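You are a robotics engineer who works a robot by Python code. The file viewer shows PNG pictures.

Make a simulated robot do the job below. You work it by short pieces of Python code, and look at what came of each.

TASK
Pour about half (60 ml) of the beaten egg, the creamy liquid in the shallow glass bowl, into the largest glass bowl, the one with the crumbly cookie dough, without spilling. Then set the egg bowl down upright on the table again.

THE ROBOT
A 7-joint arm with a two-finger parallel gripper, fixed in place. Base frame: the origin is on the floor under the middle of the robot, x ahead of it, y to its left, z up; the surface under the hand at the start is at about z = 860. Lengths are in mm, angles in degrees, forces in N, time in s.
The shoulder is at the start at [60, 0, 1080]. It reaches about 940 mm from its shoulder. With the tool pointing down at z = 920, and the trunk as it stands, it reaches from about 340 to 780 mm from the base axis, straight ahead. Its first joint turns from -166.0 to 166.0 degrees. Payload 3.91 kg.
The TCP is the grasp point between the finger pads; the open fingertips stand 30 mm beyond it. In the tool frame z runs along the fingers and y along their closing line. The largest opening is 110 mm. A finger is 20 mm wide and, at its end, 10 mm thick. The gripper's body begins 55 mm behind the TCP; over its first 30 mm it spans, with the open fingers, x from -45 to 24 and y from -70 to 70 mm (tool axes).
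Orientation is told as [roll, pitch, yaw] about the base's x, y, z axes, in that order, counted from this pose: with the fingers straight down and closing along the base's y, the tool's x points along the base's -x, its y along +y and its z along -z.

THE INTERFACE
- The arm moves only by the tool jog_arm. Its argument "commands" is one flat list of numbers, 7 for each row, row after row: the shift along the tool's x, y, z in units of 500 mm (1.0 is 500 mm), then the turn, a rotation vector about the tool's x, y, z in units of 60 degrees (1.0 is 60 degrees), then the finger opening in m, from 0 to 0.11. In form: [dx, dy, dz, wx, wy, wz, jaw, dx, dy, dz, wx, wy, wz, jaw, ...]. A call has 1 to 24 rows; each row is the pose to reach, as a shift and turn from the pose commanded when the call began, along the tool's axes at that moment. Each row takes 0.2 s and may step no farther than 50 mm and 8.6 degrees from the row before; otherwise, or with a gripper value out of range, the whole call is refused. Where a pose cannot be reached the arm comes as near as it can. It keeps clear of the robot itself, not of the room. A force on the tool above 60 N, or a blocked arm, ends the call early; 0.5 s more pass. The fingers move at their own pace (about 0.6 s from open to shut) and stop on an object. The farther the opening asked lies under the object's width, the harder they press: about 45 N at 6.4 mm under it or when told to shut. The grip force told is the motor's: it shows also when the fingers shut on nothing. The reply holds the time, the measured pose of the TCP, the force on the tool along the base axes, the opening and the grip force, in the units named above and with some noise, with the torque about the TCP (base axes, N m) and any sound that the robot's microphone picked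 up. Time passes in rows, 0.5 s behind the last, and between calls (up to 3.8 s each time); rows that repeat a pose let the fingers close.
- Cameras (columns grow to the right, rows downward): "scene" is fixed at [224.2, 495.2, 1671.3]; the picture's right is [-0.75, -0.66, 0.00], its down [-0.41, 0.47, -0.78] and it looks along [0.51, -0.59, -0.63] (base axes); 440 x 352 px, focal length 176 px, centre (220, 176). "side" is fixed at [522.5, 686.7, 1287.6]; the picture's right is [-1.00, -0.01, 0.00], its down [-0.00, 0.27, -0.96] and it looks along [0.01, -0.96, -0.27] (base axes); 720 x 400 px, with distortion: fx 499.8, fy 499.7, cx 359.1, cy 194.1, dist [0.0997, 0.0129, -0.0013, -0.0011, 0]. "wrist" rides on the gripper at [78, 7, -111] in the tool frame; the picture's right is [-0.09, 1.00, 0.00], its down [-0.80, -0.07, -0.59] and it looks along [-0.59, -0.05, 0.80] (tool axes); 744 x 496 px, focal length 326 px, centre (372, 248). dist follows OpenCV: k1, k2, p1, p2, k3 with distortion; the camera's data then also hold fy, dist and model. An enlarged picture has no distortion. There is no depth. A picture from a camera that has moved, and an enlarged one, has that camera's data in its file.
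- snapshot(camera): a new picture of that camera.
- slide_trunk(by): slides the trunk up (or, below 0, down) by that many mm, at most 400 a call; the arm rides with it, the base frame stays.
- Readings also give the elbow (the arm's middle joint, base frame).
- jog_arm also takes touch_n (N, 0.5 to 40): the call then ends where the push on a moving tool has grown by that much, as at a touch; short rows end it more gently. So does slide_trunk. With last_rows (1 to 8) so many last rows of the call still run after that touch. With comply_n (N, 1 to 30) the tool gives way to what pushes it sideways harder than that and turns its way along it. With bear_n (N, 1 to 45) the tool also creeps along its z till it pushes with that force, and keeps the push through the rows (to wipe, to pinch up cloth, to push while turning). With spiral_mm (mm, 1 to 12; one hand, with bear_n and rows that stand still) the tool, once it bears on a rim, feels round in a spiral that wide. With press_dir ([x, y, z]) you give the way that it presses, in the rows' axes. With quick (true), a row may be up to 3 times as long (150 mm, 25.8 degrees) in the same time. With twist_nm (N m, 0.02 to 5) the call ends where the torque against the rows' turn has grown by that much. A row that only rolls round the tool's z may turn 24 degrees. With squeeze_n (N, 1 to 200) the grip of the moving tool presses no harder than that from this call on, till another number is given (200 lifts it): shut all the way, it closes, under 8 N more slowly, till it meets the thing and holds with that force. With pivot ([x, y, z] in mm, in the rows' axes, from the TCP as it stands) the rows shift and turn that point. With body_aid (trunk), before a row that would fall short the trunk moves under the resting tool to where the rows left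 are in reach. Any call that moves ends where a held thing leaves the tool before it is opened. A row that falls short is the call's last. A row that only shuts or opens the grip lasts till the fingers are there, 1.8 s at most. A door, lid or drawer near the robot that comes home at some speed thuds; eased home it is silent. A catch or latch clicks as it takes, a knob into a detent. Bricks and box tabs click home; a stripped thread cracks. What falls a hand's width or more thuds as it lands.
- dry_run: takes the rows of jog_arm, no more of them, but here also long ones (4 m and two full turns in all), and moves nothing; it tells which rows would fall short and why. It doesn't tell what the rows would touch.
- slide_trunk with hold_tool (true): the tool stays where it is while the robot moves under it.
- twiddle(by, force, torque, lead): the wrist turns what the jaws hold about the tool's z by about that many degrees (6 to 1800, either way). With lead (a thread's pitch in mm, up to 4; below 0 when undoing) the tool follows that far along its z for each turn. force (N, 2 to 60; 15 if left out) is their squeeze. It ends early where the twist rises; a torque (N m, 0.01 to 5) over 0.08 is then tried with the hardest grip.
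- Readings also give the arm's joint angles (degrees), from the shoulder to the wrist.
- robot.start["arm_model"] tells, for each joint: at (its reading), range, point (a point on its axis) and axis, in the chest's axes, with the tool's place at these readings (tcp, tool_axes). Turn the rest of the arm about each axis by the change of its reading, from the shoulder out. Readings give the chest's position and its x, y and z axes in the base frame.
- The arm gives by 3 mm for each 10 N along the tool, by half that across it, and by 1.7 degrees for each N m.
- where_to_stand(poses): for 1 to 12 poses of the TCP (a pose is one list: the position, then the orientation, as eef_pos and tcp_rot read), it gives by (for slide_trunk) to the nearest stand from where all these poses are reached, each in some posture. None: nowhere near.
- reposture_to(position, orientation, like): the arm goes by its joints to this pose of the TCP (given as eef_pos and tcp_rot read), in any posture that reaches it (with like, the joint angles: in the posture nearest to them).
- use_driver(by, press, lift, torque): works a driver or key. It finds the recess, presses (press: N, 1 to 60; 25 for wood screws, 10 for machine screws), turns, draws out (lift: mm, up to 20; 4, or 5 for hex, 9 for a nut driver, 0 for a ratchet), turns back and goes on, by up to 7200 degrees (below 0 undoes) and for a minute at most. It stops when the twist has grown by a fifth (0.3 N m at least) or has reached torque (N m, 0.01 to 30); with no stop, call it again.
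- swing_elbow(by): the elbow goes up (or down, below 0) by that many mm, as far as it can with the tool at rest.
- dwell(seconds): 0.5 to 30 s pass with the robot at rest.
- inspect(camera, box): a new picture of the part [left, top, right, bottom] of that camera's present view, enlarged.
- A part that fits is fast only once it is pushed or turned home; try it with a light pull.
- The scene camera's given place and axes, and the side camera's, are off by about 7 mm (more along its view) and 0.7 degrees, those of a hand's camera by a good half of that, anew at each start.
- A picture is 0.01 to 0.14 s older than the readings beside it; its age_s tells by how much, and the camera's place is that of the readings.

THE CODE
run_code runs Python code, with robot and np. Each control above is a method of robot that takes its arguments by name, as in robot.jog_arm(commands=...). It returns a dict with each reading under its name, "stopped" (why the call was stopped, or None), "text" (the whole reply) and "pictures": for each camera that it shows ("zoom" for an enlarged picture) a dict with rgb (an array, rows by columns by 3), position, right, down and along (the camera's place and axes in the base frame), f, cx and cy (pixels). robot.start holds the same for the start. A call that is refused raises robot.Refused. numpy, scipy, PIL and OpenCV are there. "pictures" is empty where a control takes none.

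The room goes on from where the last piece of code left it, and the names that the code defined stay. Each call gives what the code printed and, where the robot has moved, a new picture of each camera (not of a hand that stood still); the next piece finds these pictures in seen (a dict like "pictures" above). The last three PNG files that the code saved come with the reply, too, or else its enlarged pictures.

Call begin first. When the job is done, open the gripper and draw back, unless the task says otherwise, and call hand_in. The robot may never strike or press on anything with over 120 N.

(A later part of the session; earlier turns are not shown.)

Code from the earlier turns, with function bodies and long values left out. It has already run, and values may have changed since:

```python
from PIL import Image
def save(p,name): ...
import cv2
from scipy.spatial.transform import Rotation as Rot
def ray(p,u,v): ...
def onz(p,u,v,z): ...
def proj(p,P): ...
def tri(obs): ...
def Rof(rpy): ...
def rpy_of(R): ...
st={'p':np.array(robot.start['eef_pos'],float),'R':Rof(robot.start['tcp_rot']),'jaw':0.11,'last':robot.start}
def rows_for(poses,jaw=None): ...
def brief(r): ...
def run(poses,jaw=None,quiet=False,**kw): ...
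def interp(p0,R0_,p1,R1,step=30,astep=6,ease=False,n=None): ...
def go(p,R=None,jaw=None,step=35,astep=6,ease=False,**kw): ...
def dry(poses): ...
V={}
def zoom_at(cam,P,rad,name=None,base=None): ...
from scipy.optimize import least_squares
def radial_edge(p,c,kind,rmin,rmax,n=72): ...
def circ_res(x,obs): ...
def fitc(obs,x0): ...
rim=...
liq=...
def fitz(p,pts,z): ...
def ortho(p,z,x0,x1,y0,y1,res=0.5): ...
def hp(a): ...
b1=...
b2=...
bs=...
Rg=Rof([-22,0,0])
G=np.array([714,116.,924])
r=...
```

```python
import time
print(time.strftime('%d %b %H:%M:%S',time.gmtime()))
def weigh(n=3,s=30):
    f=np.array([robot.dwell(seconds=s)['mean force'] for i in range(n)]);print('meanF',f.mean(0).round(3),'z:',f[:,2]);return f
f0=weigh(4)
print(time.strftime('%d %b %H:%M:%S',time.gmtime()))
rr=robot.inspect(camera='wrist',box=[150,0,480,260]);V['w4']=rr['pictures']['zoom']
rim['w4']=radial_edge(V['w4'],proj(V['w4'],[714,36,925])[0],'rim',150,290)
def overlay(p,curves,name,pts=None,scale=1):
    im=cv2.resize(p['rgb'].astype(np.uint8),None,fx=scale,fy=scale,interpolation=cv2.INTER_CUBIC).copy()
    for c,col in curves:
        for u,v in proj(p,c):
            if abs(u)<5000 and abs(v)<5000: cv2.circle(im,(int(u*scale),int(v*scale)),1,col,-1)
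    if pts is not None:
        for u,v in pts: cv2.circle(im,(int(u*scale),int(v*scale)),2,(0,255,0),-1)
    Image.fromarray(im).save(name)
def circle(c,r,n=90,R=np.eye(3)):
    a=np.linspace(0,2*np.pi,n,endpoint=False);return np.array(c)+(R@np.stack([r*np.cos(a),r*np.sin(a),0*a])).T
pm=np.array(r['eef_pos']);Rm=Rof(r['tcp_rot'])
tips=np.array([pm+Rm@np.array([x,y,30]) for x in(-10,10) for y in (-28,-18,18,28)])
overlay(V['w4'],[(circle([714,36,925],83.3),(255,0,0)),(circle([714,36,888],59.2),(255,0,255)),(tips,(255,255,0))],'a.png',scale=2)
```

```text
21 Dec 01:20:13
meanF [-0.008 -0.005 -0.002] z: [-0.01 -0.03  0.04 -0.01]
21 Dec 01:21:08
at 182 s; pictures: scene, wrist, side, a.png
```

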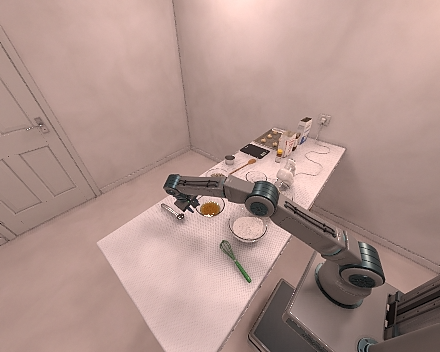

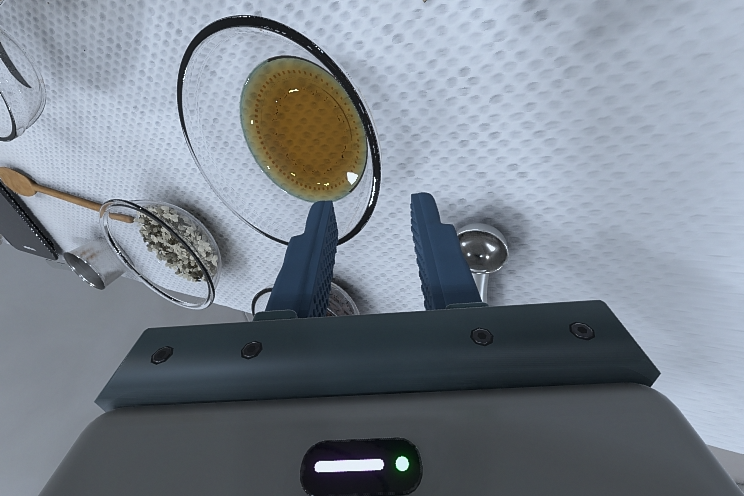

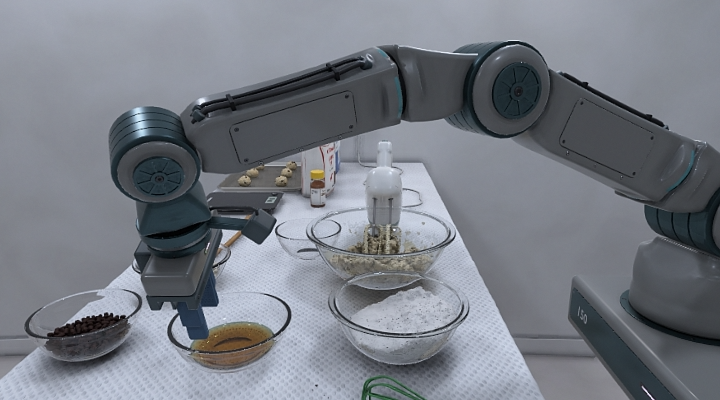

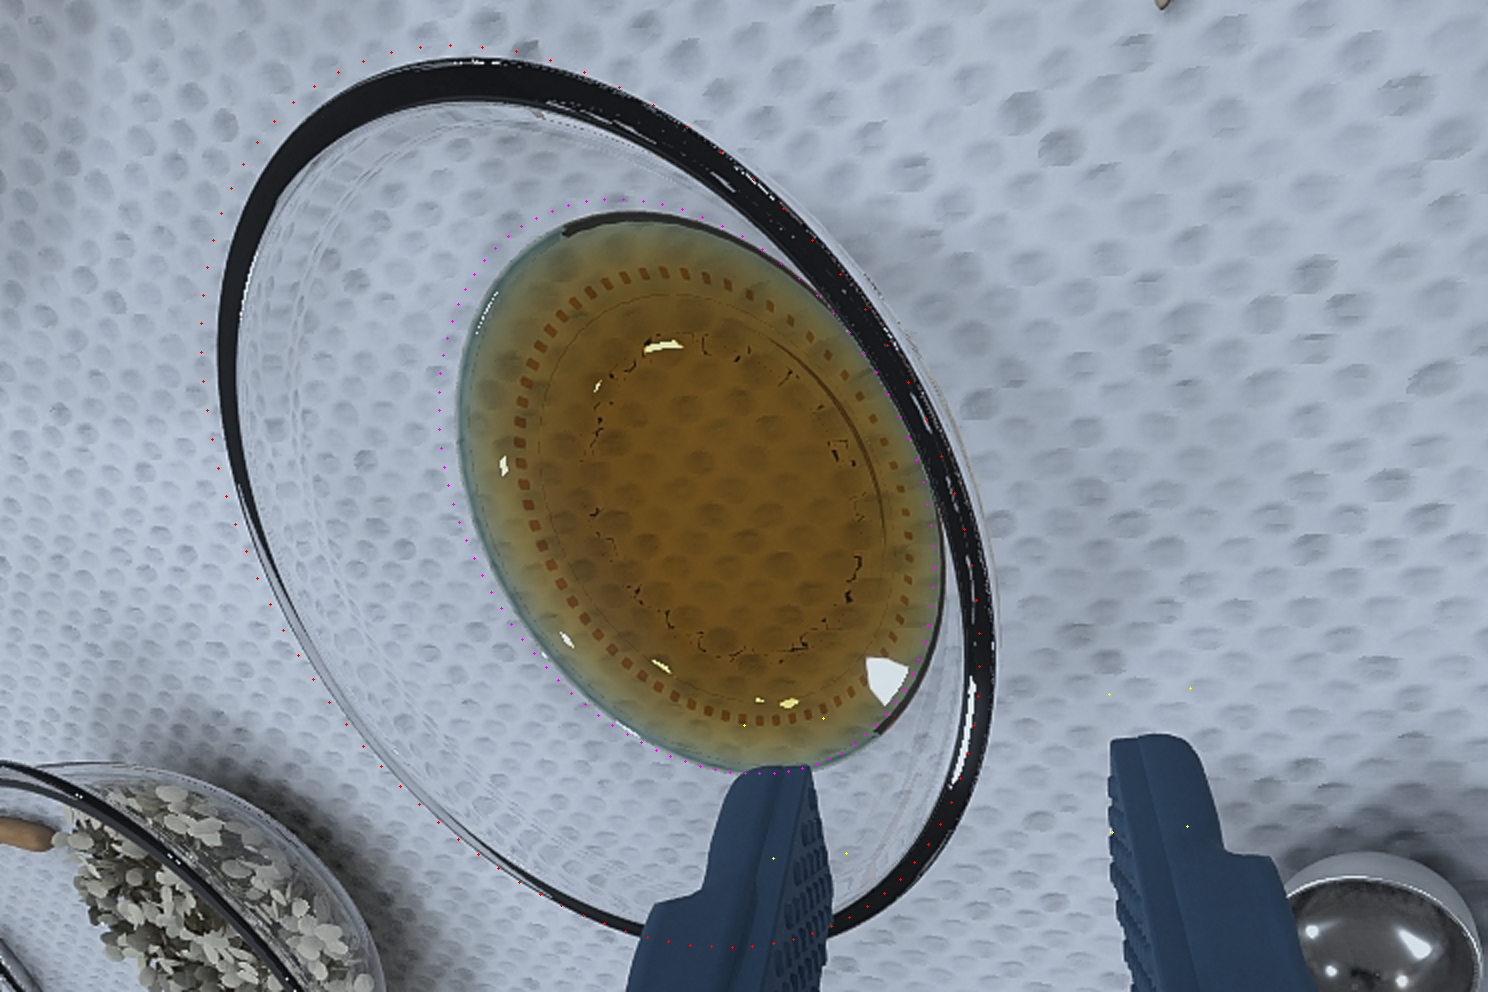

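```python
def corr(p,d):
    q=dict(p);M=np.stack([p['right'],p['down'],p['along']],1)
    U,_,Vt=np.linalg.svd(M);M=U@Vt
    M2=M@Rot.from_rotvec(np.radians(d[3:6])).as_matrix()
    q['position']=np.array(p['position'])+M@d[:3];q['right'],q['down'],q['along']=M2.T
    return q
def onzv(p,pts,z):
    d=((pts[:,0:1]-p['cx'])/p['f'])*p['right']+((pts[:,1:2]-p['cy'])/p['f'])*p['down']+p['along']
    return p['position']+d*((z-p['position'][2])/d[:,2:3])
rim['w4']=np.array([(218,360),(228,260),(270,165),(350,90),(480,57),(600,85),(720,152),(820,250),(900,360),(960,480),(993,620),(985,750),(940,850),(880,912),(620,932),(550,900),(240,500),(225,440)])/2
liq['w4']=np.array([(457,420),(470,335),(520,258),(570,226),(640,212),(720,232),(780,266),(945,580),(930,660),(882,733),(700,765),(620,725),(540,650),(485,550)])/2
def jres(x):
    d=x[:6];res=[d[:3]/3,d[3:]/0.4]
    for k in ['w1','w2','w3','w4']:
        q=corr(V[k],d)
        for pts,z,R_ in ((rim[k],x[8],x[9]),(liq[k],x[10],x[11])):
            P=onzv(q,pts,z);e=np.hypot(P[:,0]-x[6],P[:,1]-x[7])-R_
            e=np.sign(e)*np.sqrt(np.log1p((e/.6)**2))
            res.append(e*np.sqrt(20/len(pts)))
    return np.concatenate(res)
s=least_squares(jres,[0,0,0,0,0,0,714,36,925,83,888,59]);print(s.x.round(2),s.cost)
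dcam=s.x[:6]
overlay(corr(V['w4'],dcam),[(circle([*s.x[6:9]],s.x[9]),(255,0,0)),(circle([*s.x[6:8],s.x[10]],s.x[11]),(255,0,255)),(tips,(255,255,0))],'a.png',scale=2)
print(fitc([(corr(V['b1z'],dcam),b1),(corr(V['b2z'],dcam),b2)],[487,-200,960,135]))
```

```text
[-1.0900e+00 -2.7900e+00 -2.0000e-01  1.9000e-01 -6.0000e-02  1.8000e-01
  7.1210e+02  3.5560e+01  9.2154e+02  8.3800e+01  8.8365e+02  5.9520e+01] 58.66303896498241
(array([ 493.9, -227.6,  962.3,  143.3]), np.float64(0.66))
at 182 s; pictures: a.png
```

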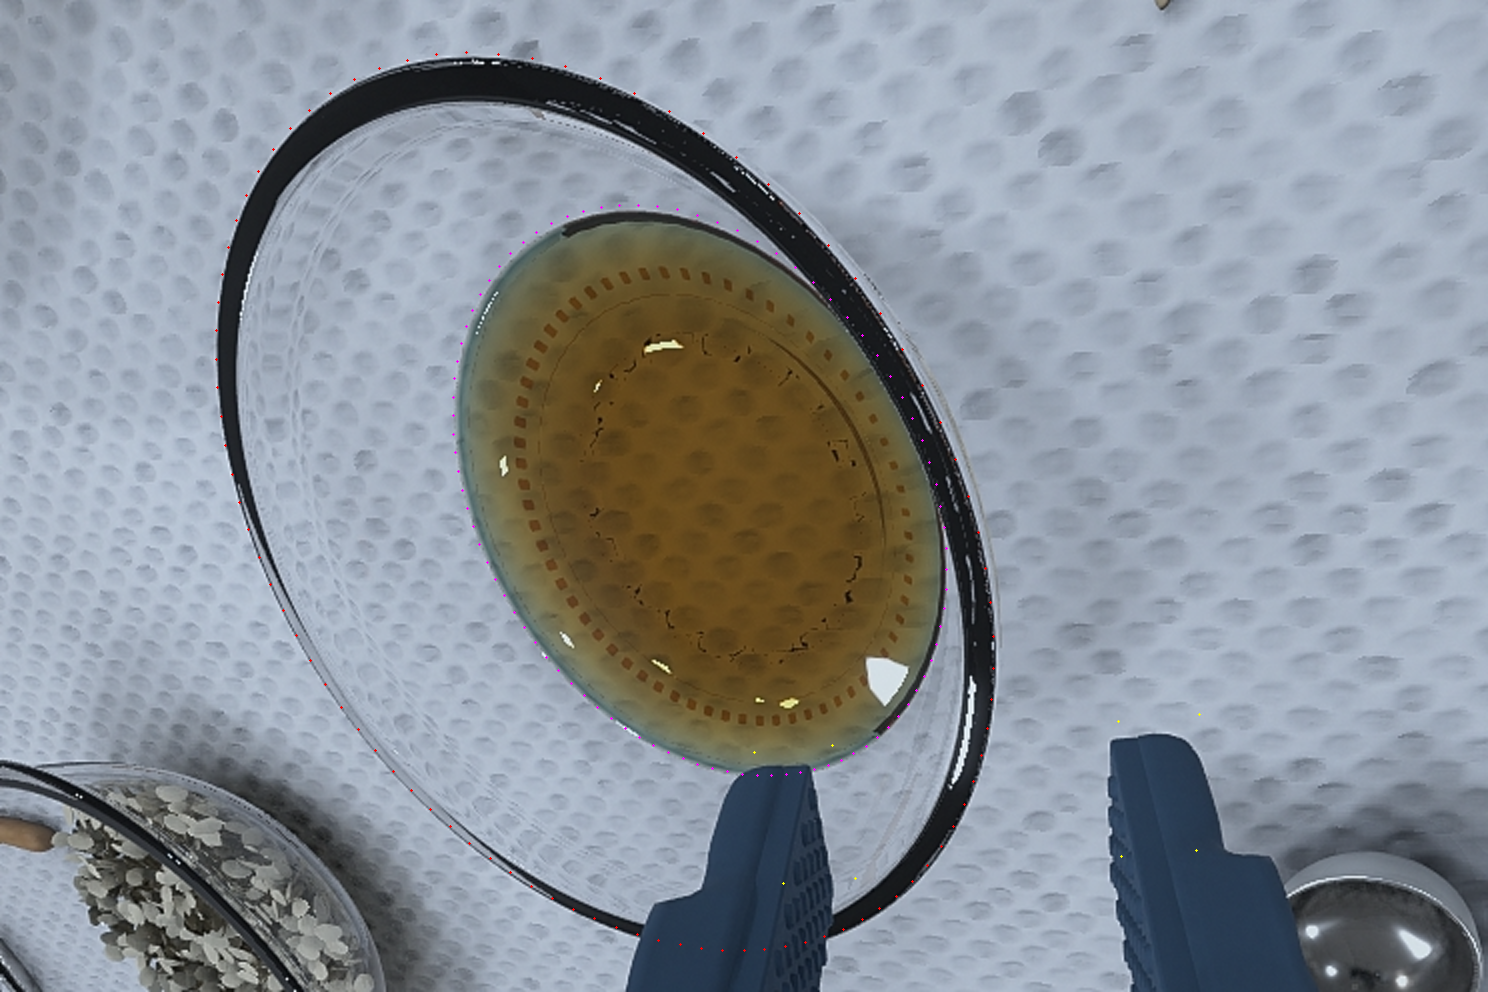

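```python
EC=np.array([712.1,35.6,921.5])
G=np.array([712.3,116.7,923.5])
go(G-45*Rg[:,2],Rg,step=15)
r=go(G,Rg,step=8,touch_n=4)
r=robot.dwell(seconds=1);brief(r)
V['g1']=robot.inspect(camera='wrist',box=[220,60,520,330])['pictures']['zoom'];save(V['g1'],'a.png')
V['g1s']=robot.inspect(camera='side',box=[150,270,310,390])['pictures']['zoom'];save(V['g1s'],'b.png')
```

```text
t 182.7 pos [711.3, 132.7, 963.3] rot [-22.0, 0.2, 0.4] F [-0.3, -0.4, -0.9] T [-0.05, 0.0, 0.02] w 36.0 0.0 stop None
t 185.1 pos [710.9, 115.9, 921.6] rot [-22.0, 0.2, 0.3] F [0.0, 0.7, 0.6] T [0.0, 0.01, 0.02] w 36.0 0.1 stop None
t 186.1 pos [711.0, 116.2, 921.7] rot [-22.0, 0.2, 0.3] F [-0.2, -0.2, 0.5] T [-0.01, 0.02, -0.01] w 36.0 0.1 stop None
at 186 s; pictures: scene, wrist, side, a.png, b.png
```

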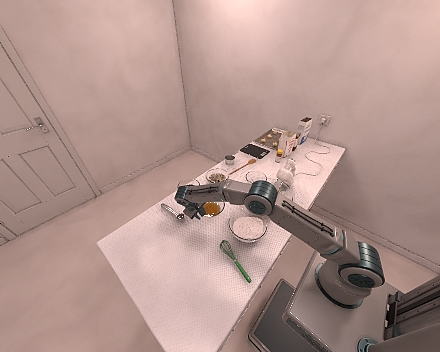

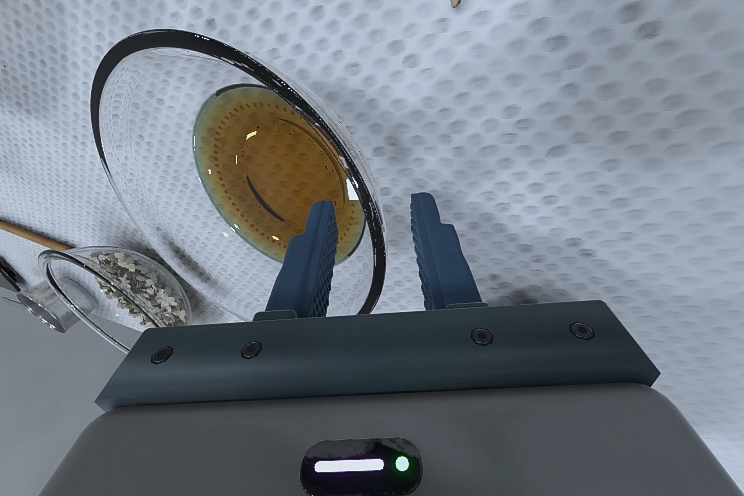

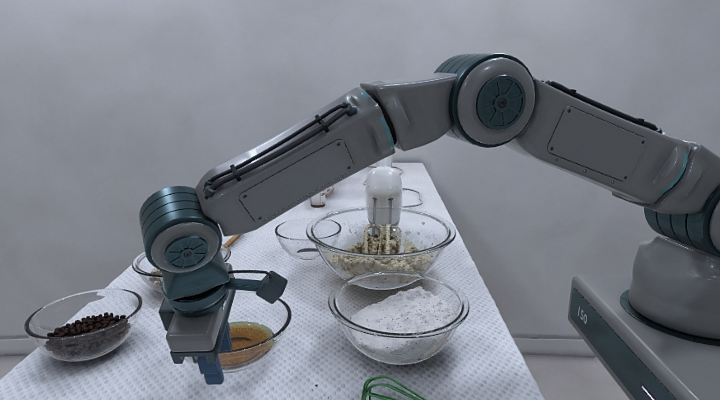

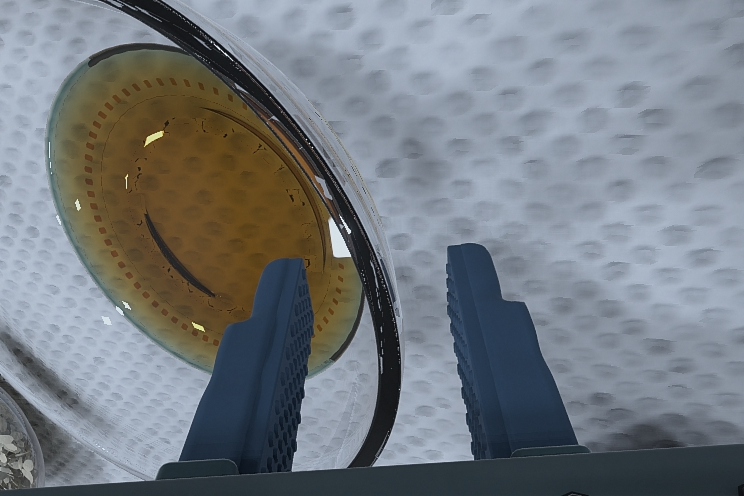

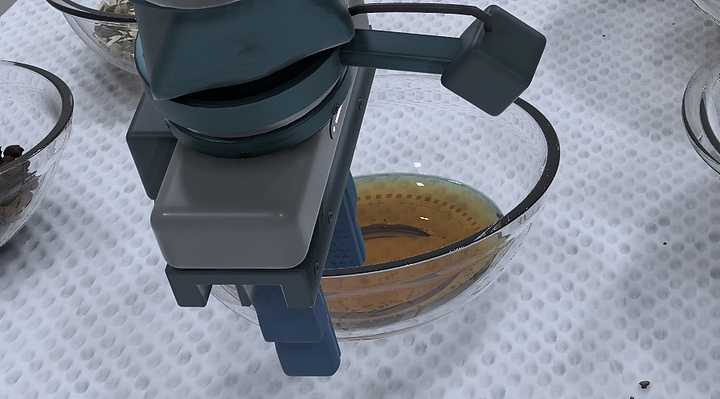

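```python
G=G+np.array([1,1.0,-0.4])
run([(G,Rg,0.036),(G,Rg,0.028),(G,Rg,0.02),(G,Rg,0.014)])
run([(G,Rg,0.0)]*6,squeeze_n=7)
V['g2']=robot.inspect(camera='wrist',box=[60,10,520,330])['pictures']['zoom'];save(V['g2'],'a.png')
r=run([(G,Rg,0.0)]*6,squeeze_n=200)
print(r['text'])
V['g3']=robot.inspect(camera='wrist',box=[60,10,520,330])['pictures']['zoom'];save(V['g3'],'b.png')
```

```text
t 187.1 pos [712.6, 116.5, 920.9] rot [-22.0, 0.3, 0.3] F [-0.2, -0.5, -0.5] T [0.0, 0.02, 0.0] w 14.1 0.1 stop None
t 188.9 pos [712.7, 117.5, 921.4] rot [-22.0, -0.1, -0.1] F [-0.4, -0.2, 0.5] T [0.03, -0.11, -0.09] w 4.4 9.3 stop None
t 190.2 pos [712.7, 117.5, 921.4] rot [-22.0, -0.2, -0.2] F [-0.4, -0.8, -0.9] T [0.02, -0.09, -0.09] w 4.3 44.9 stop None
t: 190.2
eef_pos: [712.7, 117.5, 921.4]
tcp_rot: [-22.0, -0.2, -0.2]
wrist_force: [-0.4, -0.8, -0.9]
mean force: [-0.83, -0.61, 0.11]
torque: [0.02, -0.09, -0.09]
grip_width: 4.3
gripper_force: 44.9
joint angles: [-16.3, 60.6, 0.5, 55.7, -22.7, 71.5, 25.6]
elbow: [395.3, 98.9, 1229.4]
joints allow a turn about the tool's z of: [170.0, -210.0]
trunk travel left (down, up): [-525.0, 85.0]
chest position: [-0.5, -0.7, 1079.7]
chest axes: [[1.0, 0.0, 0.0], [0.0, 1.0, -0.0001], [0.0, 0.0001, 1.0]]
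at 190 s; pictures: scene, wrist, side, a.png, b.png
```

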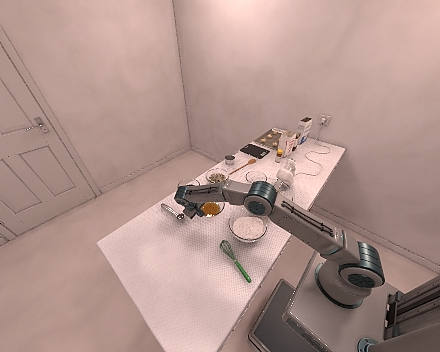

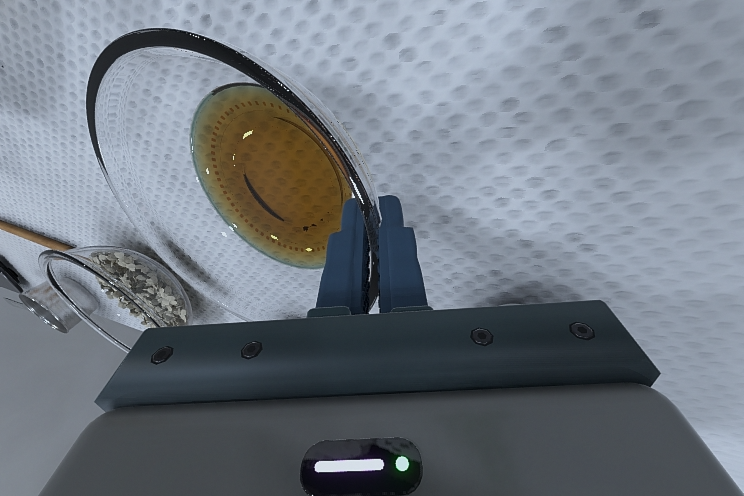

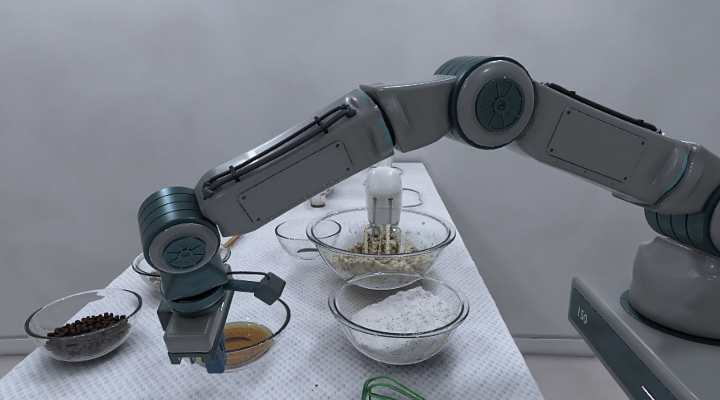

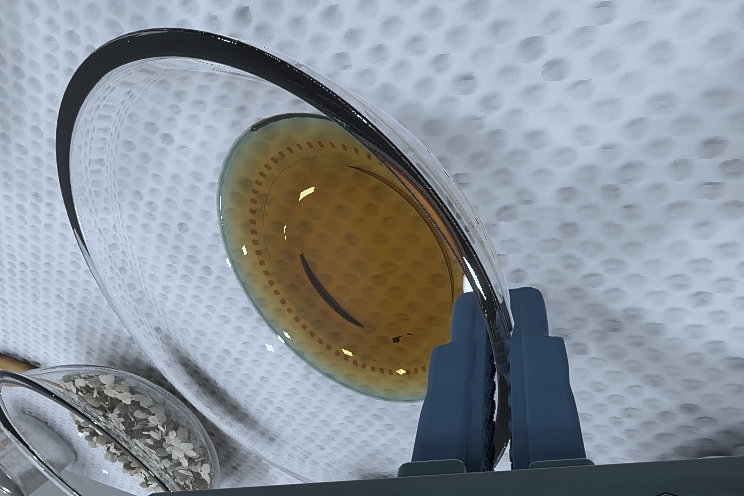

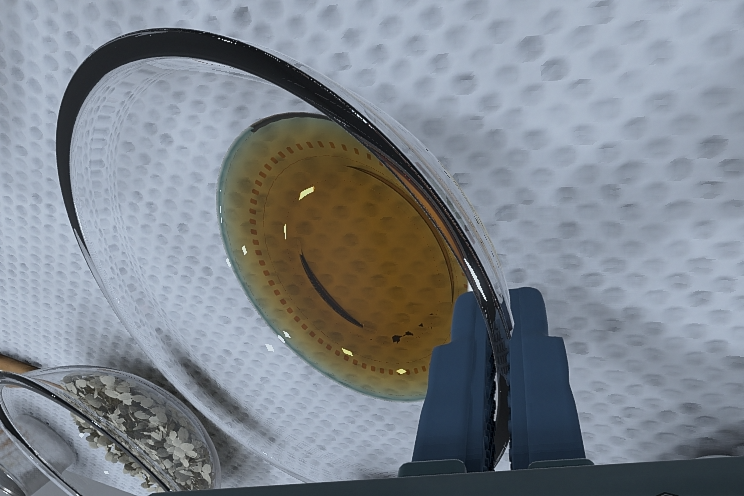

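```python
r=go(G+[0,0,25],Rg,step=3,ease=True)
r=robot.dwell(seconds=2);brief(r)
V['g4']=robot.inspect(camera='wrist',box=[60,10,520,330])['pictures']['zoom'];save(V['g4'],'a.png')
f1=weigh(3)
r=robot.dwell(seconds=1);brief(r)
V['g5']=robot.inspect(camera='wrist',box=[60,10,520,330])['pictures']['zoom'];save(V['g5'],'b.png')
```

```text
t 194.3 pos [712.2, 117.6, 945.4] rot [-21.3, 0.1, 0.0] F [0.1, -0.4, -5.1] T [0.37, -0.02, 0.0] w 3.9 44.7 stop None
t 196.3 pos [712.0, 117.2, 945.6] rot [-21.3, 0.1, 0.0] F [-0.1, -0.4, -4.4] T [0.37, 0.03, -0.01] w 3.9 44.7 stop None
meanF [ 0.023 -0.013 -4.453] z: [-4.47 -4.46 -4.43]
t 287.3 pos [712.0, 117.2, 945.6] rot [-21.3, 0.1, 0.0] F [0.3, 0.5, -4.5] T [0.38, 0.02, -0.01] w 3.9 44.6 stop None
at 287 s; pictures: scene, wrist, side, a.png, b.png
```

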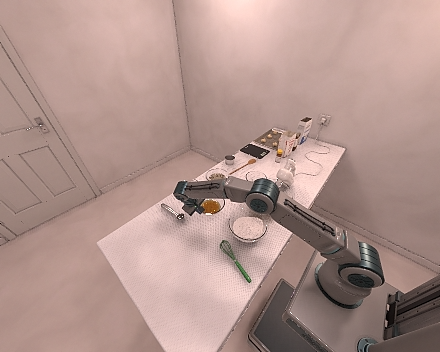

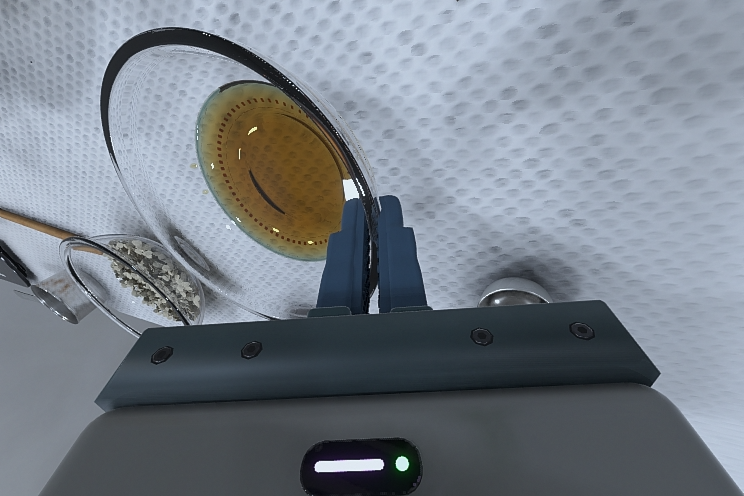

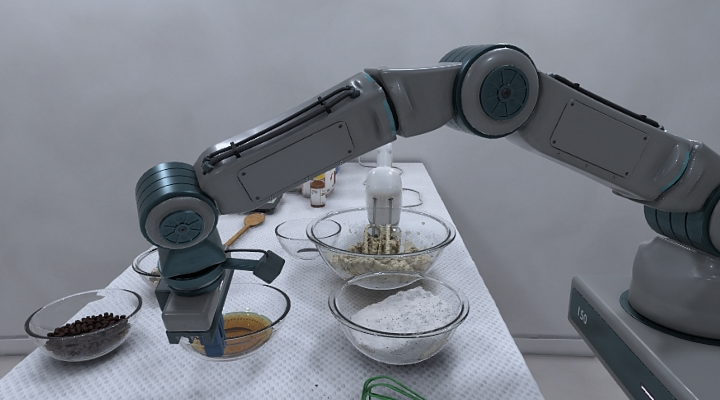

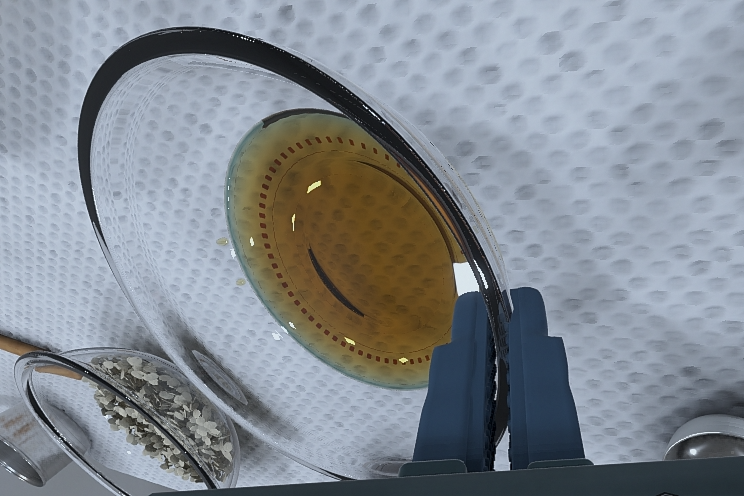

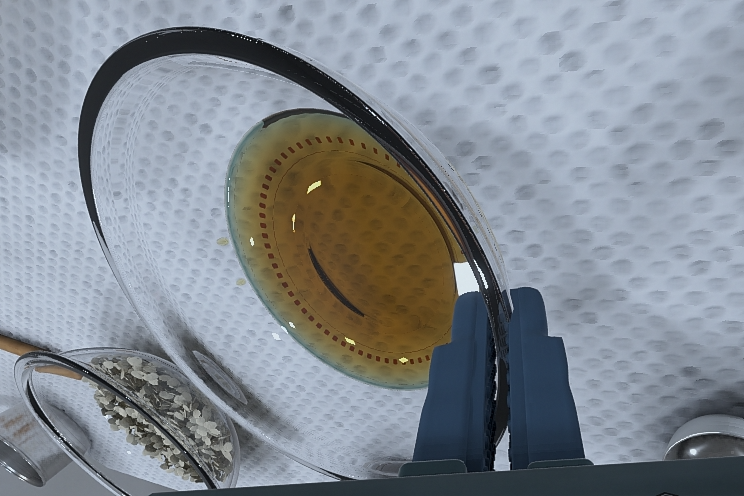

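```python
def onplane(p,pts,c,n):
    d=((pts[:,0:1]-p['cx'])/p['f'])*p['right']+((pts[:,1:2]-p['cy'])/p['f'])*p['down']+p['along']
    t=((c-p['position'])@n)/(d@n); return p['position']+d*t[:,None]
def rim_pts(p):
    # outer edge of the dark band, scanning from the liquid outwards
    return radial_edge(p,(270,215),'rim',110,300,n=120)
def fit_pose(p,pts,c0,Rr=83.8):
    q=corr(p,dcam)
    def f(x):
        n=np.array([x[3],x[4],1]);n/=np.linalg.norm(n)
        P=onplane(q,pts,x[:3],n);return np.linalg.norm(P-x[:3],axis=1)-Rr
    s=least_squares(f,[*c0,0,0],loss='cauchy',f_scale=.5);n=np.array([s.x[3],s.x[4],1]);n/=np.linalg.norm(n)
    return s.x[:3],n,np.median(abs(f(s.x)))
p3=np.array([(56,140),(65,90),(100,47),(165,28),(240,40),(320,80),(390,137),(450,215),(495,305),(509,390),(503,455),(62,195),(80,250),(130,335),(200,410),(300,480)])
p5=np.array([(78,145),(86,90),(120,47),(190,26),(260,40),(330,80),(395,137),(452,215),(495,305),(509,390),(503,450),(85,205),(105,265),(150,340),(230,420),(340,477)])
print(fit_pose(V['g3'],p3,EC));print(fit_pose(V['g5'],p5,EC+[0,0,20]))
for u,v in ((222,241),(240,282)): print(onz(corr(V['g5'],dcam),u,v,860))
z=robot.inspect(camera='wrist',box=[160,130,260,220])['pictures']['zoom'];save(z,'a.png')
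sp=np.array([onz(corr(V['g5'],dcam),u,v,860) for u,v in ((222,241),(240,282))])
overlay(corr(V['w1'],dcam),[(np.vstack([circle(s_,5,12) for s_ in sp]),(255,0,0))],'b.png')
overlay(corr(V['w3'],dcam),[(np.vstack([circle(s_,5,12) for s_ in sp]),(255,0,0))],'c.png')
```

```text
(array([714.21295457,  32.91669832, 919.4800766 ]), array([-0.00863921,  0.0053915 ,  0.99994815]), np.float64(0.2663927523913401))
(array([713.01673282,  25.70934646, 932.05913608]), array([-0.02570959,  0.00424085,  0.99966046]), np.float64(0.22022369677721088))
[722.72143702 -80.76989669 860.        ]
[747.2829067  -80.60123743 860.        ]
at 287 s; pictures: a.png, b.png, c.png
```

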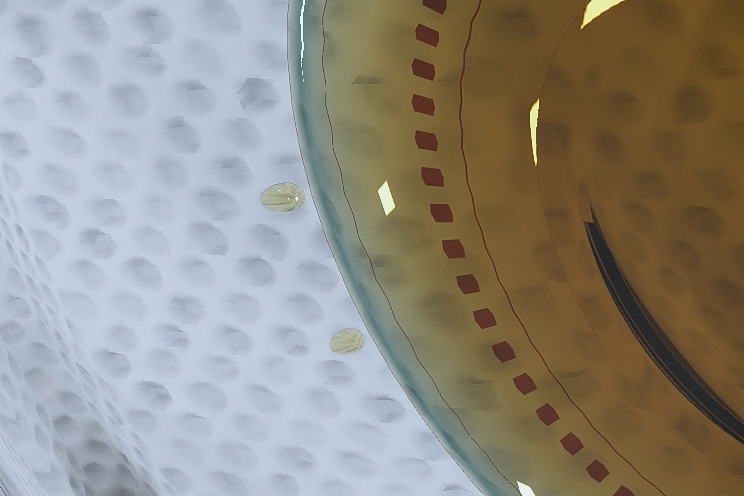

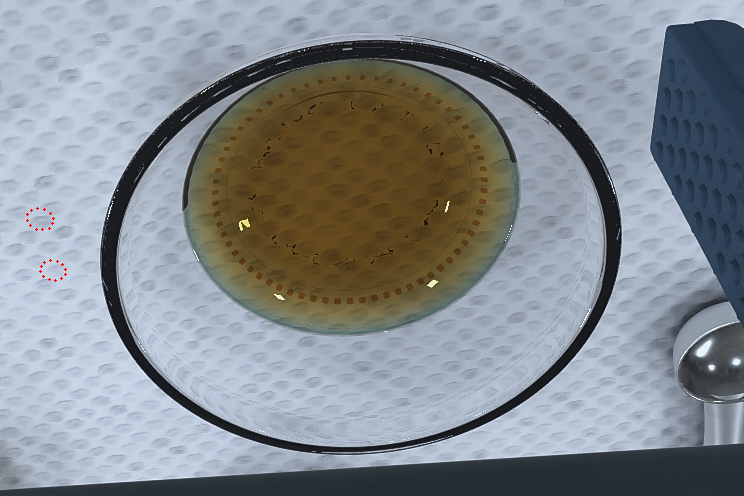

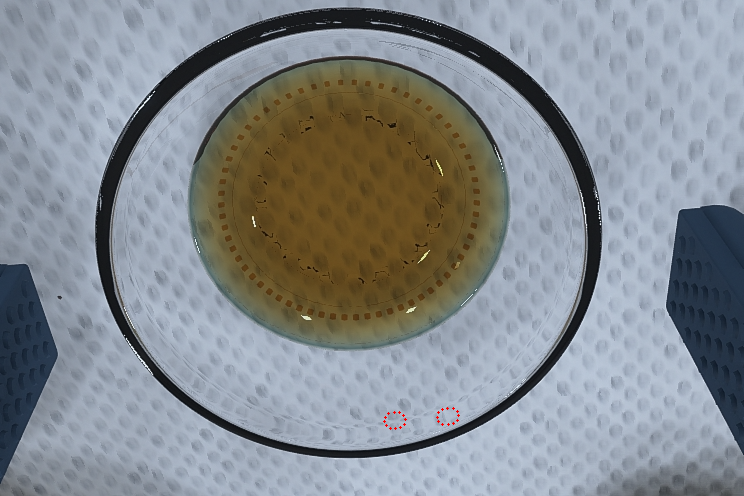

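```python
def fit_grip(p,pts,pm,Rm,x0=None,sig=0.7):
    # bowl frame in the tool frame at the grasp, then a small turn about the pads
    q=corr(p,dcam)
    def pose(x):
        D=Rot.from_rotvec(np.radians(x[:3])).as_matrix();pv=np.array([0,0,12.])
        return D@(cB0-pv)+pv+x[3:6],D@RB0
    def f(x):
        c,RB=pose(x);cw=pm+Rm@c;n=Rm@RB[:,2]
        P=onplane(q,pts,cw,n);return np.r_[(np.linalg.norm(P-cw,axis=1)-83.8)/.5,x[3:6]/sig,x[2]/3]
    s=least_squares(f,np.zeros(6),loss='soft_l1');return pose(s.x),s.x.round(2),s.cost
pg=np.array([712.7,117.5,921.4]);Rgm=Rof([-22,-.2,-.2])
cB0=Rgm.T@(np.array([713,35.6,921.3])-pg);RB0=Rgm.T
print(fit_grip(V['g3'],p3,pg,Rgm)[1:])
pm=np.array([712.0,117.2,945.6]);Rm=Rof([-21.3,.1,0])
(cB,RB),x,c=fit_grip(V['g5'],p5,pm,Rm);print(x,c,pm+Rm@cB,Rm@RB[:,2])
overlay(corr(V['g5'],dcam),[(circle(pm+Rm@cB,83.8,R=Rm@RB),(255,0,0))],'a.png',scale=2)
```

```text
(array([-0.15, -0.19, -0.92, -0.04, -0.33,  0.31]), np.float64(8.654243260920849))
[-0.8  -0.66 -0.17 -0.02 -0.22  6.48] 34.05028737504168 [713.03834521  32.61914206 937.46485105] [-0.00421374 -0.02619049  0.99964809]
at 287 s; pictures: a.png
```

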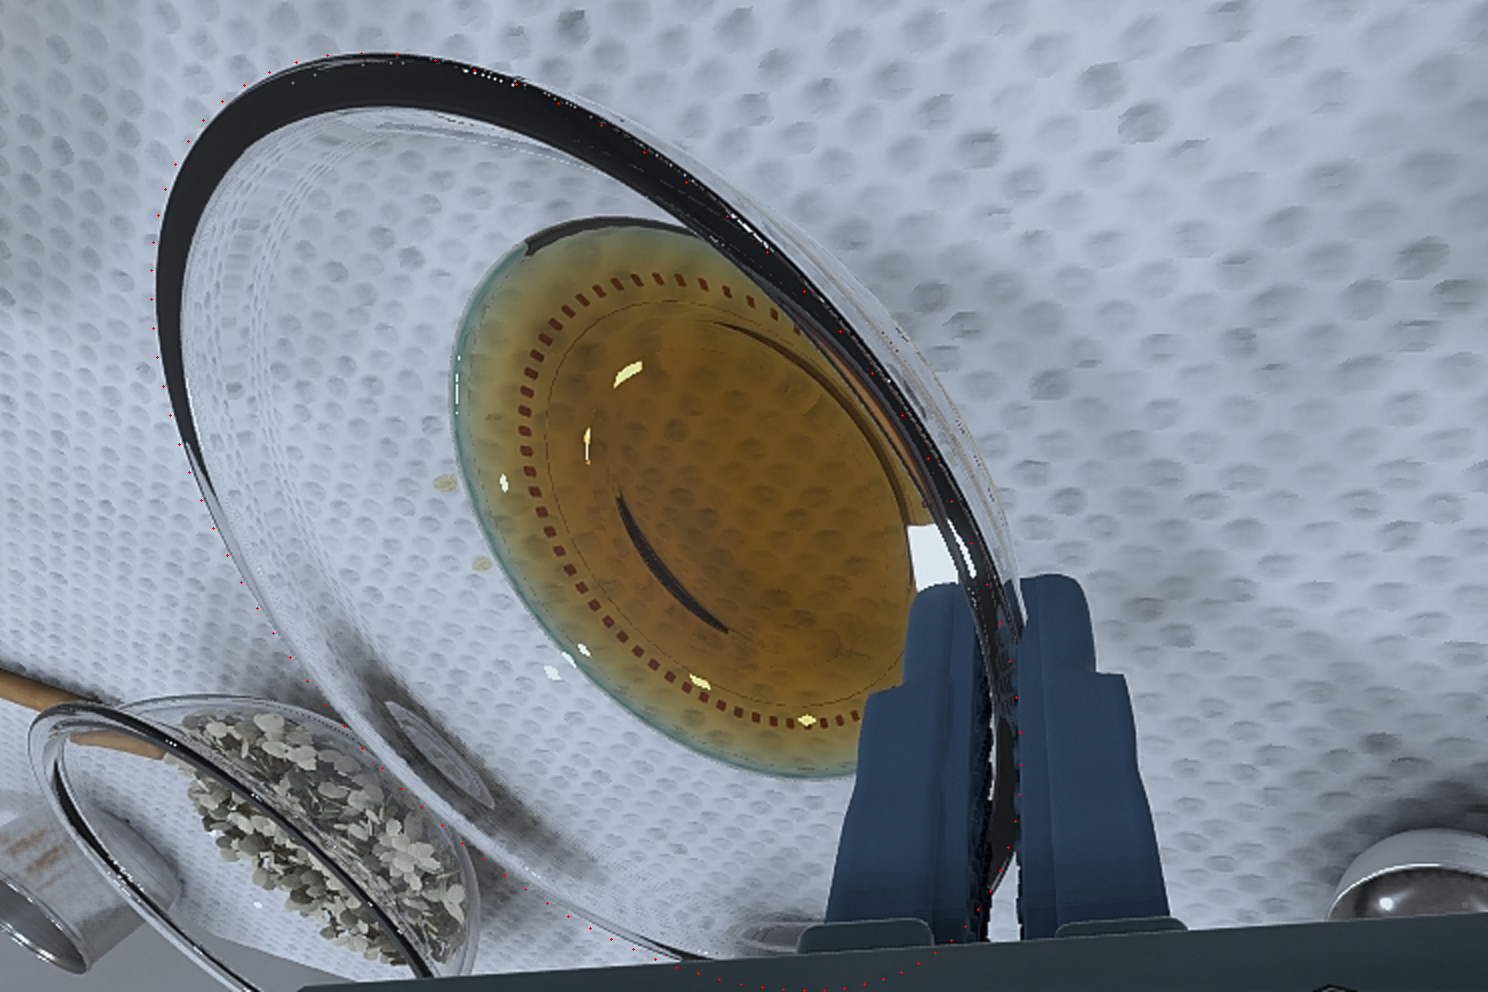

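```python
V['g5s']=robot.inspect(camera='side',box=[150,270,310,390])['pictures']['zoom'];save(V['g5s'],'a.png')
V['g5c']=robot.inspect(camera='scene',box=[175,175,245,231])['pictures']['zoom'];save(V['g5c'],'b.png')
z=robot.inspect(camera='wrist',box=[300,160,450,330])['pictures']['zoom'];save(z,'c.png')
for sg in (3,10):
    (cB,RB),x,c=fit_grip(V['g5'],p5,pm,Rm,sig=sg);print(x,c,pm+Rm@cB,Rm@RB[:,2])
    print(fit_grip(V['g3'],p3,pg,Rgm,sig=sg)[1:])
```

```text
[ 0.15 -0.75 -0.25 -0.22 -0.82 10.04] 24.833024848545445 [713.36426287  30.93386358 935.65895355] [-0.00528999 -0.00956892  0.99994022]
(array([ 0.01, -0.28, -0.6 , -0.43, -0.77,  1.27]), np.float64(8.10285757745494))
[ 0.33 -0.7  -0.06 -0.54 -0.96 10.73] 22.627830695435154 [713.41426815  30.57673039 935.29500099] [-0.00579495 -0.00653195  0.99996188]
(array([ 0.05, -0.15, -0.14, -1.08, -0.88,  1.52]), np.float64(7.9536319545081975))
at 287 s; pictures: a.png, b.png, c.png
```

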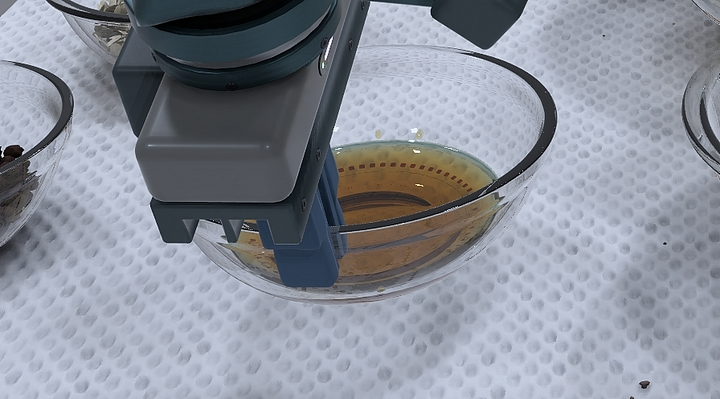

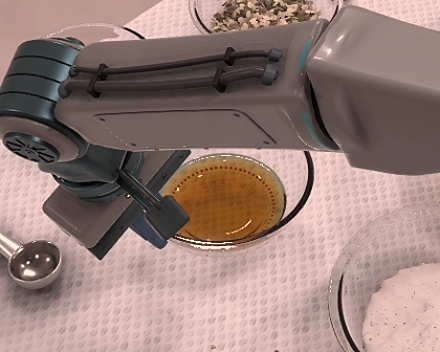

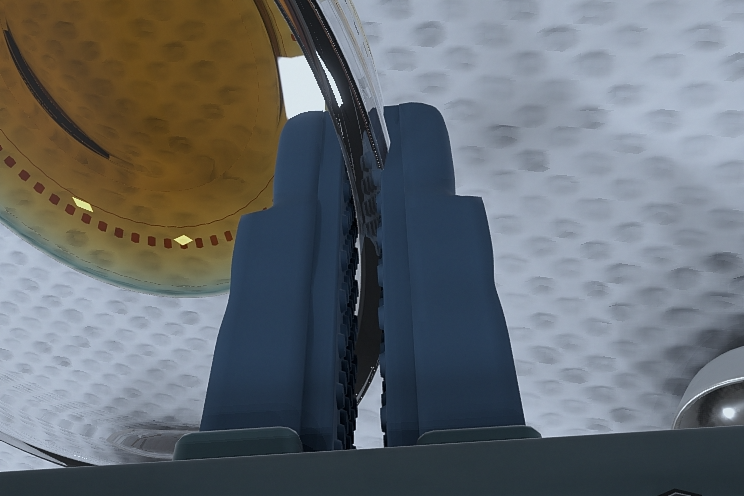

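```python
BOX=[60,10,520,330]
def wz(name=None):
    z=robot.inspect(camera='wrist',box=BOX)['pictures']['zoom']
    if name: save(z,name)
    return z
def rimsig(p):
    g=p['rgb'].astype(float).mean(2)
    def first(s):
        i=np.where(s<70)[0]
        if len(i)==0: return None
        i=i[0];return round(i-(70-s[i])/(s[i-1]-s[i]+1e-6),1) if i>0 else 0
    return first(g[145,40:200]),first(g[5:100,190]),first(g[20:150,300])
print('table',rimsig(V['g3']),'lift',rimsig(V['g4']),rimsig(V['g5']))
P1=G+[0,0,25]
go(P1+[0,0,20],Rg,step=4,ease=True);print(rimsig(wz()))
go(P1+[0,0,5],Rg,step=4,ease=True);print(rimsig(wz()))
go(P1+[0,0,25],Rg,step=6,ease=True);print(rimsig(wz()))
go(P1+[0,0,45],Rof([-7,0,0]),step=5,astep=2,ease=True);print(rimsig(wz('a.png')))
go(P1+[0,0,25],Rg,step=5,astep=2,ease=True);print(rimsig(wz('b.png')))
```

```text
table (np.float64(15.8), np.float64(23.9), np.float64(49.8)) lift (np.float64(37.7), np.float64(21.6), np.float64(38.5)) (np.float64(37.8), np.float64(21.5), np.float64(38.4))
t 289.6 pos [712.4, 117.7, 967.1] rot [-22.1, 0.3, -0.1] F [-0.8, 0.1, -4.4] T [0.39, 0.01, -0.01] w 3.9 44.8 stop None
(np.float64(37.8), np.float64(21.6), np.float64(38.4))
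t 291.3 pos [712.7, 118.7, 951.4] rot [-22.1, 0.3, 0.0] F [0.8, -0.8, -5.6] T [0.36, -0.02, 0.0] w 3.9 45.0 stop None
(np.float64(37.8), np.float64(21.6), np.float64(38.4))
t 292.8 pos [715.0, 116.5, 971.2] rot [-22.1, 0.3, 0.0] F [0.8, 0.2, -4.5] T [0.37, 0.0, 0.01] w 3.9 45.0 stop None
(np.float64(37.8), np.float64(21.6), np.float64(38.4))
t 295.4 pos [713.0, 117.5, 991.4] rot [-7.1, 0.0, 0.1] F [0.5, 0.4, -4.4] T [0.38, 0.02, -0.03] w 3.9 45.0 stop None
(np.float64(37.9), np.float64(21.6), np.float64(38.6))
t 298.7 pos [712.2, 117.4, 970.6] rot [-22.2, -0.1, -0.1] F [-0.5, 0.6, -4.4] T [0.38, -0.01, -0.04] w 3.9 45.0 stop None
(np.float64(37.9), np.float64(21.6), np.float64(38.4))
at 299 s; pictures: scene, wrist, side, a.png, b.png
```

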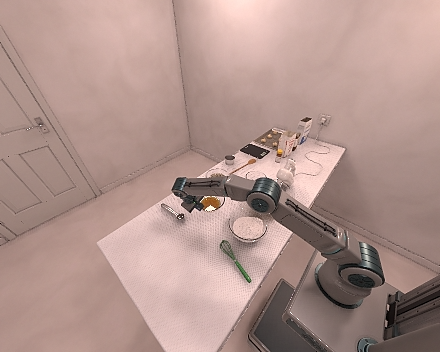

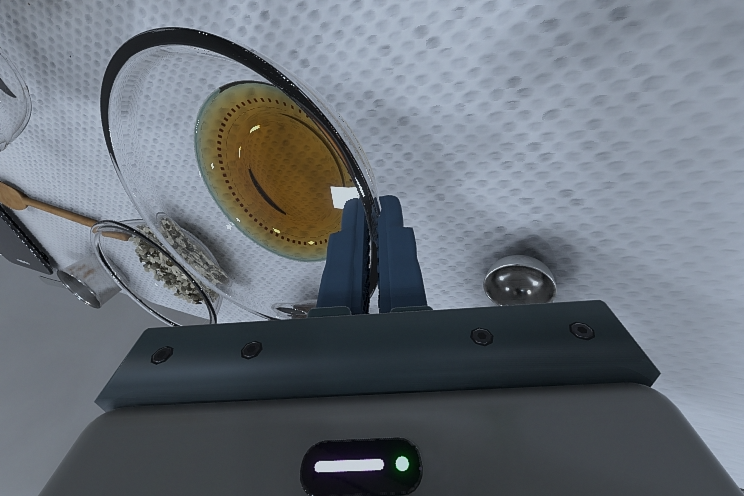

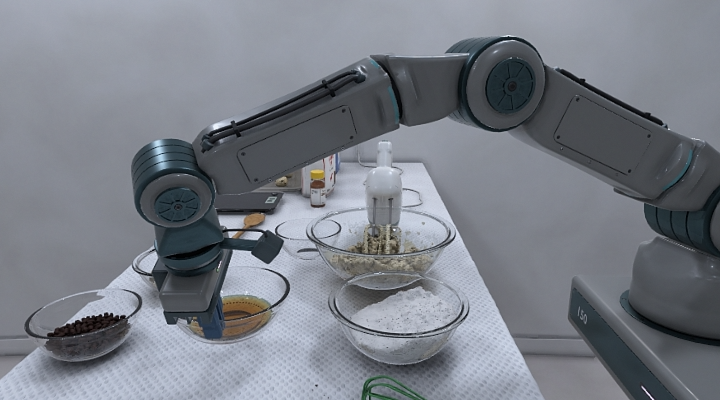

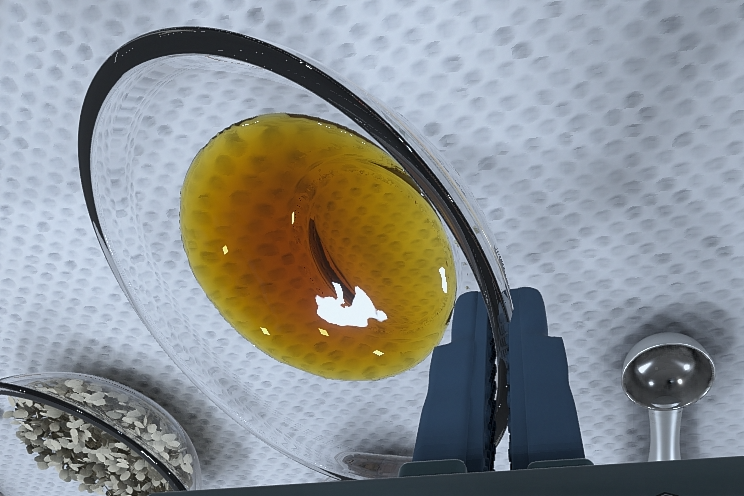

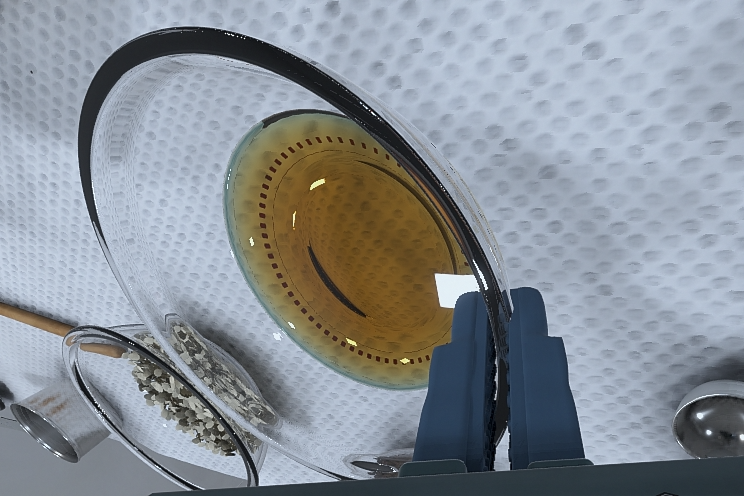

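```python
(cB,RB),x,c=fit_grip(V['g5'],p5,pm,Rm,sig=3)
cB=cB-np.array([0,0,1.0])
RB=Rof([-22,0,0]).T@np.eye(3)   # the bowl is level at roll -22
lipB=cB+RB@np.array([0,-81.5,0])
print(cB,lipB)
hs=np.array([0,10,20,30,37.8,45,50,53,54.5]);rs=np.array([79,75.5,70.8,65.5,59.5,51,42.5,34,25])
g=np.mgrid[-80:80:1.,-80:80:1.,0.25:55:0.5].reshape(3,-1).T
ins=g[(np.hypot(g[:,0],g[:,1])<np.interp(g[:,2],hs,rs))&(g[:,2]<54.5)]
print('V0',(ins[:,2]>37.8).sum()*.5/1000)
for th in range(30,62,2):
    t=np.radians(th);z=(ins[:,1]+79)*np.sin(t)-ins[:,2]*np.cos(t)
    print(th,[(z<hh).sum()*.5/1000 for hh in (0,1,2,3)])
ho=np.array([0,5,10,15,20,25,30,35,40,45,50,55,61]);ro=np.array([84,83,80,77.3,75.2,73.3,70.7,67.4,63.5,58.5,52.5,46,36])
def drop(th):
    t=np.radians(th);return -np.min((81.5-ro)*np.sin(t)-ho*np.cos(t))
def bpose(th,yaw,lip):
    Rb=Rot.from_euler('xz',[th,yaw],degrees=True).as_matrix();R=Rb@RB.T
    return np.array(lip,float)-R@lipB,R
LIP=np.array([497,-182.]);YAW=-80
def ppose(th): return bpose(th,YAW,[*LIP,986+drop(th)])
for th in (0,20,40,50,55): print(th,drop(th),ppose(th)[0].round(),rpy_of(ppose(th)[1]).round())
dry([(st['p']+[0,0,100],st['R']),ppose(0),ppose(20),ppose(40),ppose(55)])
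```

```text
[ -1.38161118 -76.76317562  39.59603343] [  -1.38161118 -152.32865977   70.12647079]
V0 119.3665
30 [np.float64(132.2685), np.float64(142.9025), np.float64(153.8315), np.float64(165.0155)]
32 [np.float64(113.2165), np.float64(122.5515), np.float64(132.1735), np.float64(143.1485)]
34 [np.float64(95.731), np.float64(104.681), np.float64(113.9895), np.float64(123.578)]
36 [np.float64(80.793), np.float64(89.0265), np.float64(97.6025), np.float64(106.431)]
38 [np.float64(67.6415), np.float64(75.285), np.float64(83.2465), np.float64(91.305)]
40 [np.float64(56.322), np.float64(63.263), np.float64(70.468), np.float64(77.9795)]
42 [np.float64(46.39), np.float64(52.5005), np.float64(59.4385), np.float64(66.129)]
44 [np.float64(37.6205), np.float64(43.3565), np.float64(49.4855), np.float64(55.8515)]
46 [np.float64(30.15), np.float64(35.3085), np.float64(40.8165), np.float64(46.806)]
48 [np.float64(23.596), np.float64(28.307), np.float64(33.361), np.float64(38.742)]
50 [np.float64(18.1325), np.float64(22.368), np.float64(26.87), np.float64(31.753)]
52 [np.float64(13.5805), np.float64(17.2695), np.float64(21.333), np.float64(25.7505)]
54 [np.float64(9.7555), np.float64(13.081), np.float64(16.6665), np.float64(20.554)]
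56 [np.float64(6.8315), np.float64(9.586), np.float64(12.751), np.float64(16.2235)]
58 [np.float64(4.494), np.float64(6.8395), np.float64(9.5995), np.float64(12.6895)]
60 [np.float64(2.7565), np.float64(4.6705), np.float64(6.9835), np.float64(9.645)]
0 61.0 [ 662. -152. 1055.] [-22.   0. -80.]
20 41.75933334662249 [ 649. -154. 1093.] [ -2.   0. -80.]
40 19.687884917563608 [ 618. -159. 1119.] [ 18.   0. -80.]
50 11.92270441131997 [ 597. -163. 1131.] [ 28.   0. -80.]
55 8.525131447811834 [ 585. -165. 1136.] [ 33.   0. -80.]
every row is in reach
at 299 s; pictures: scene, wrist, side
```

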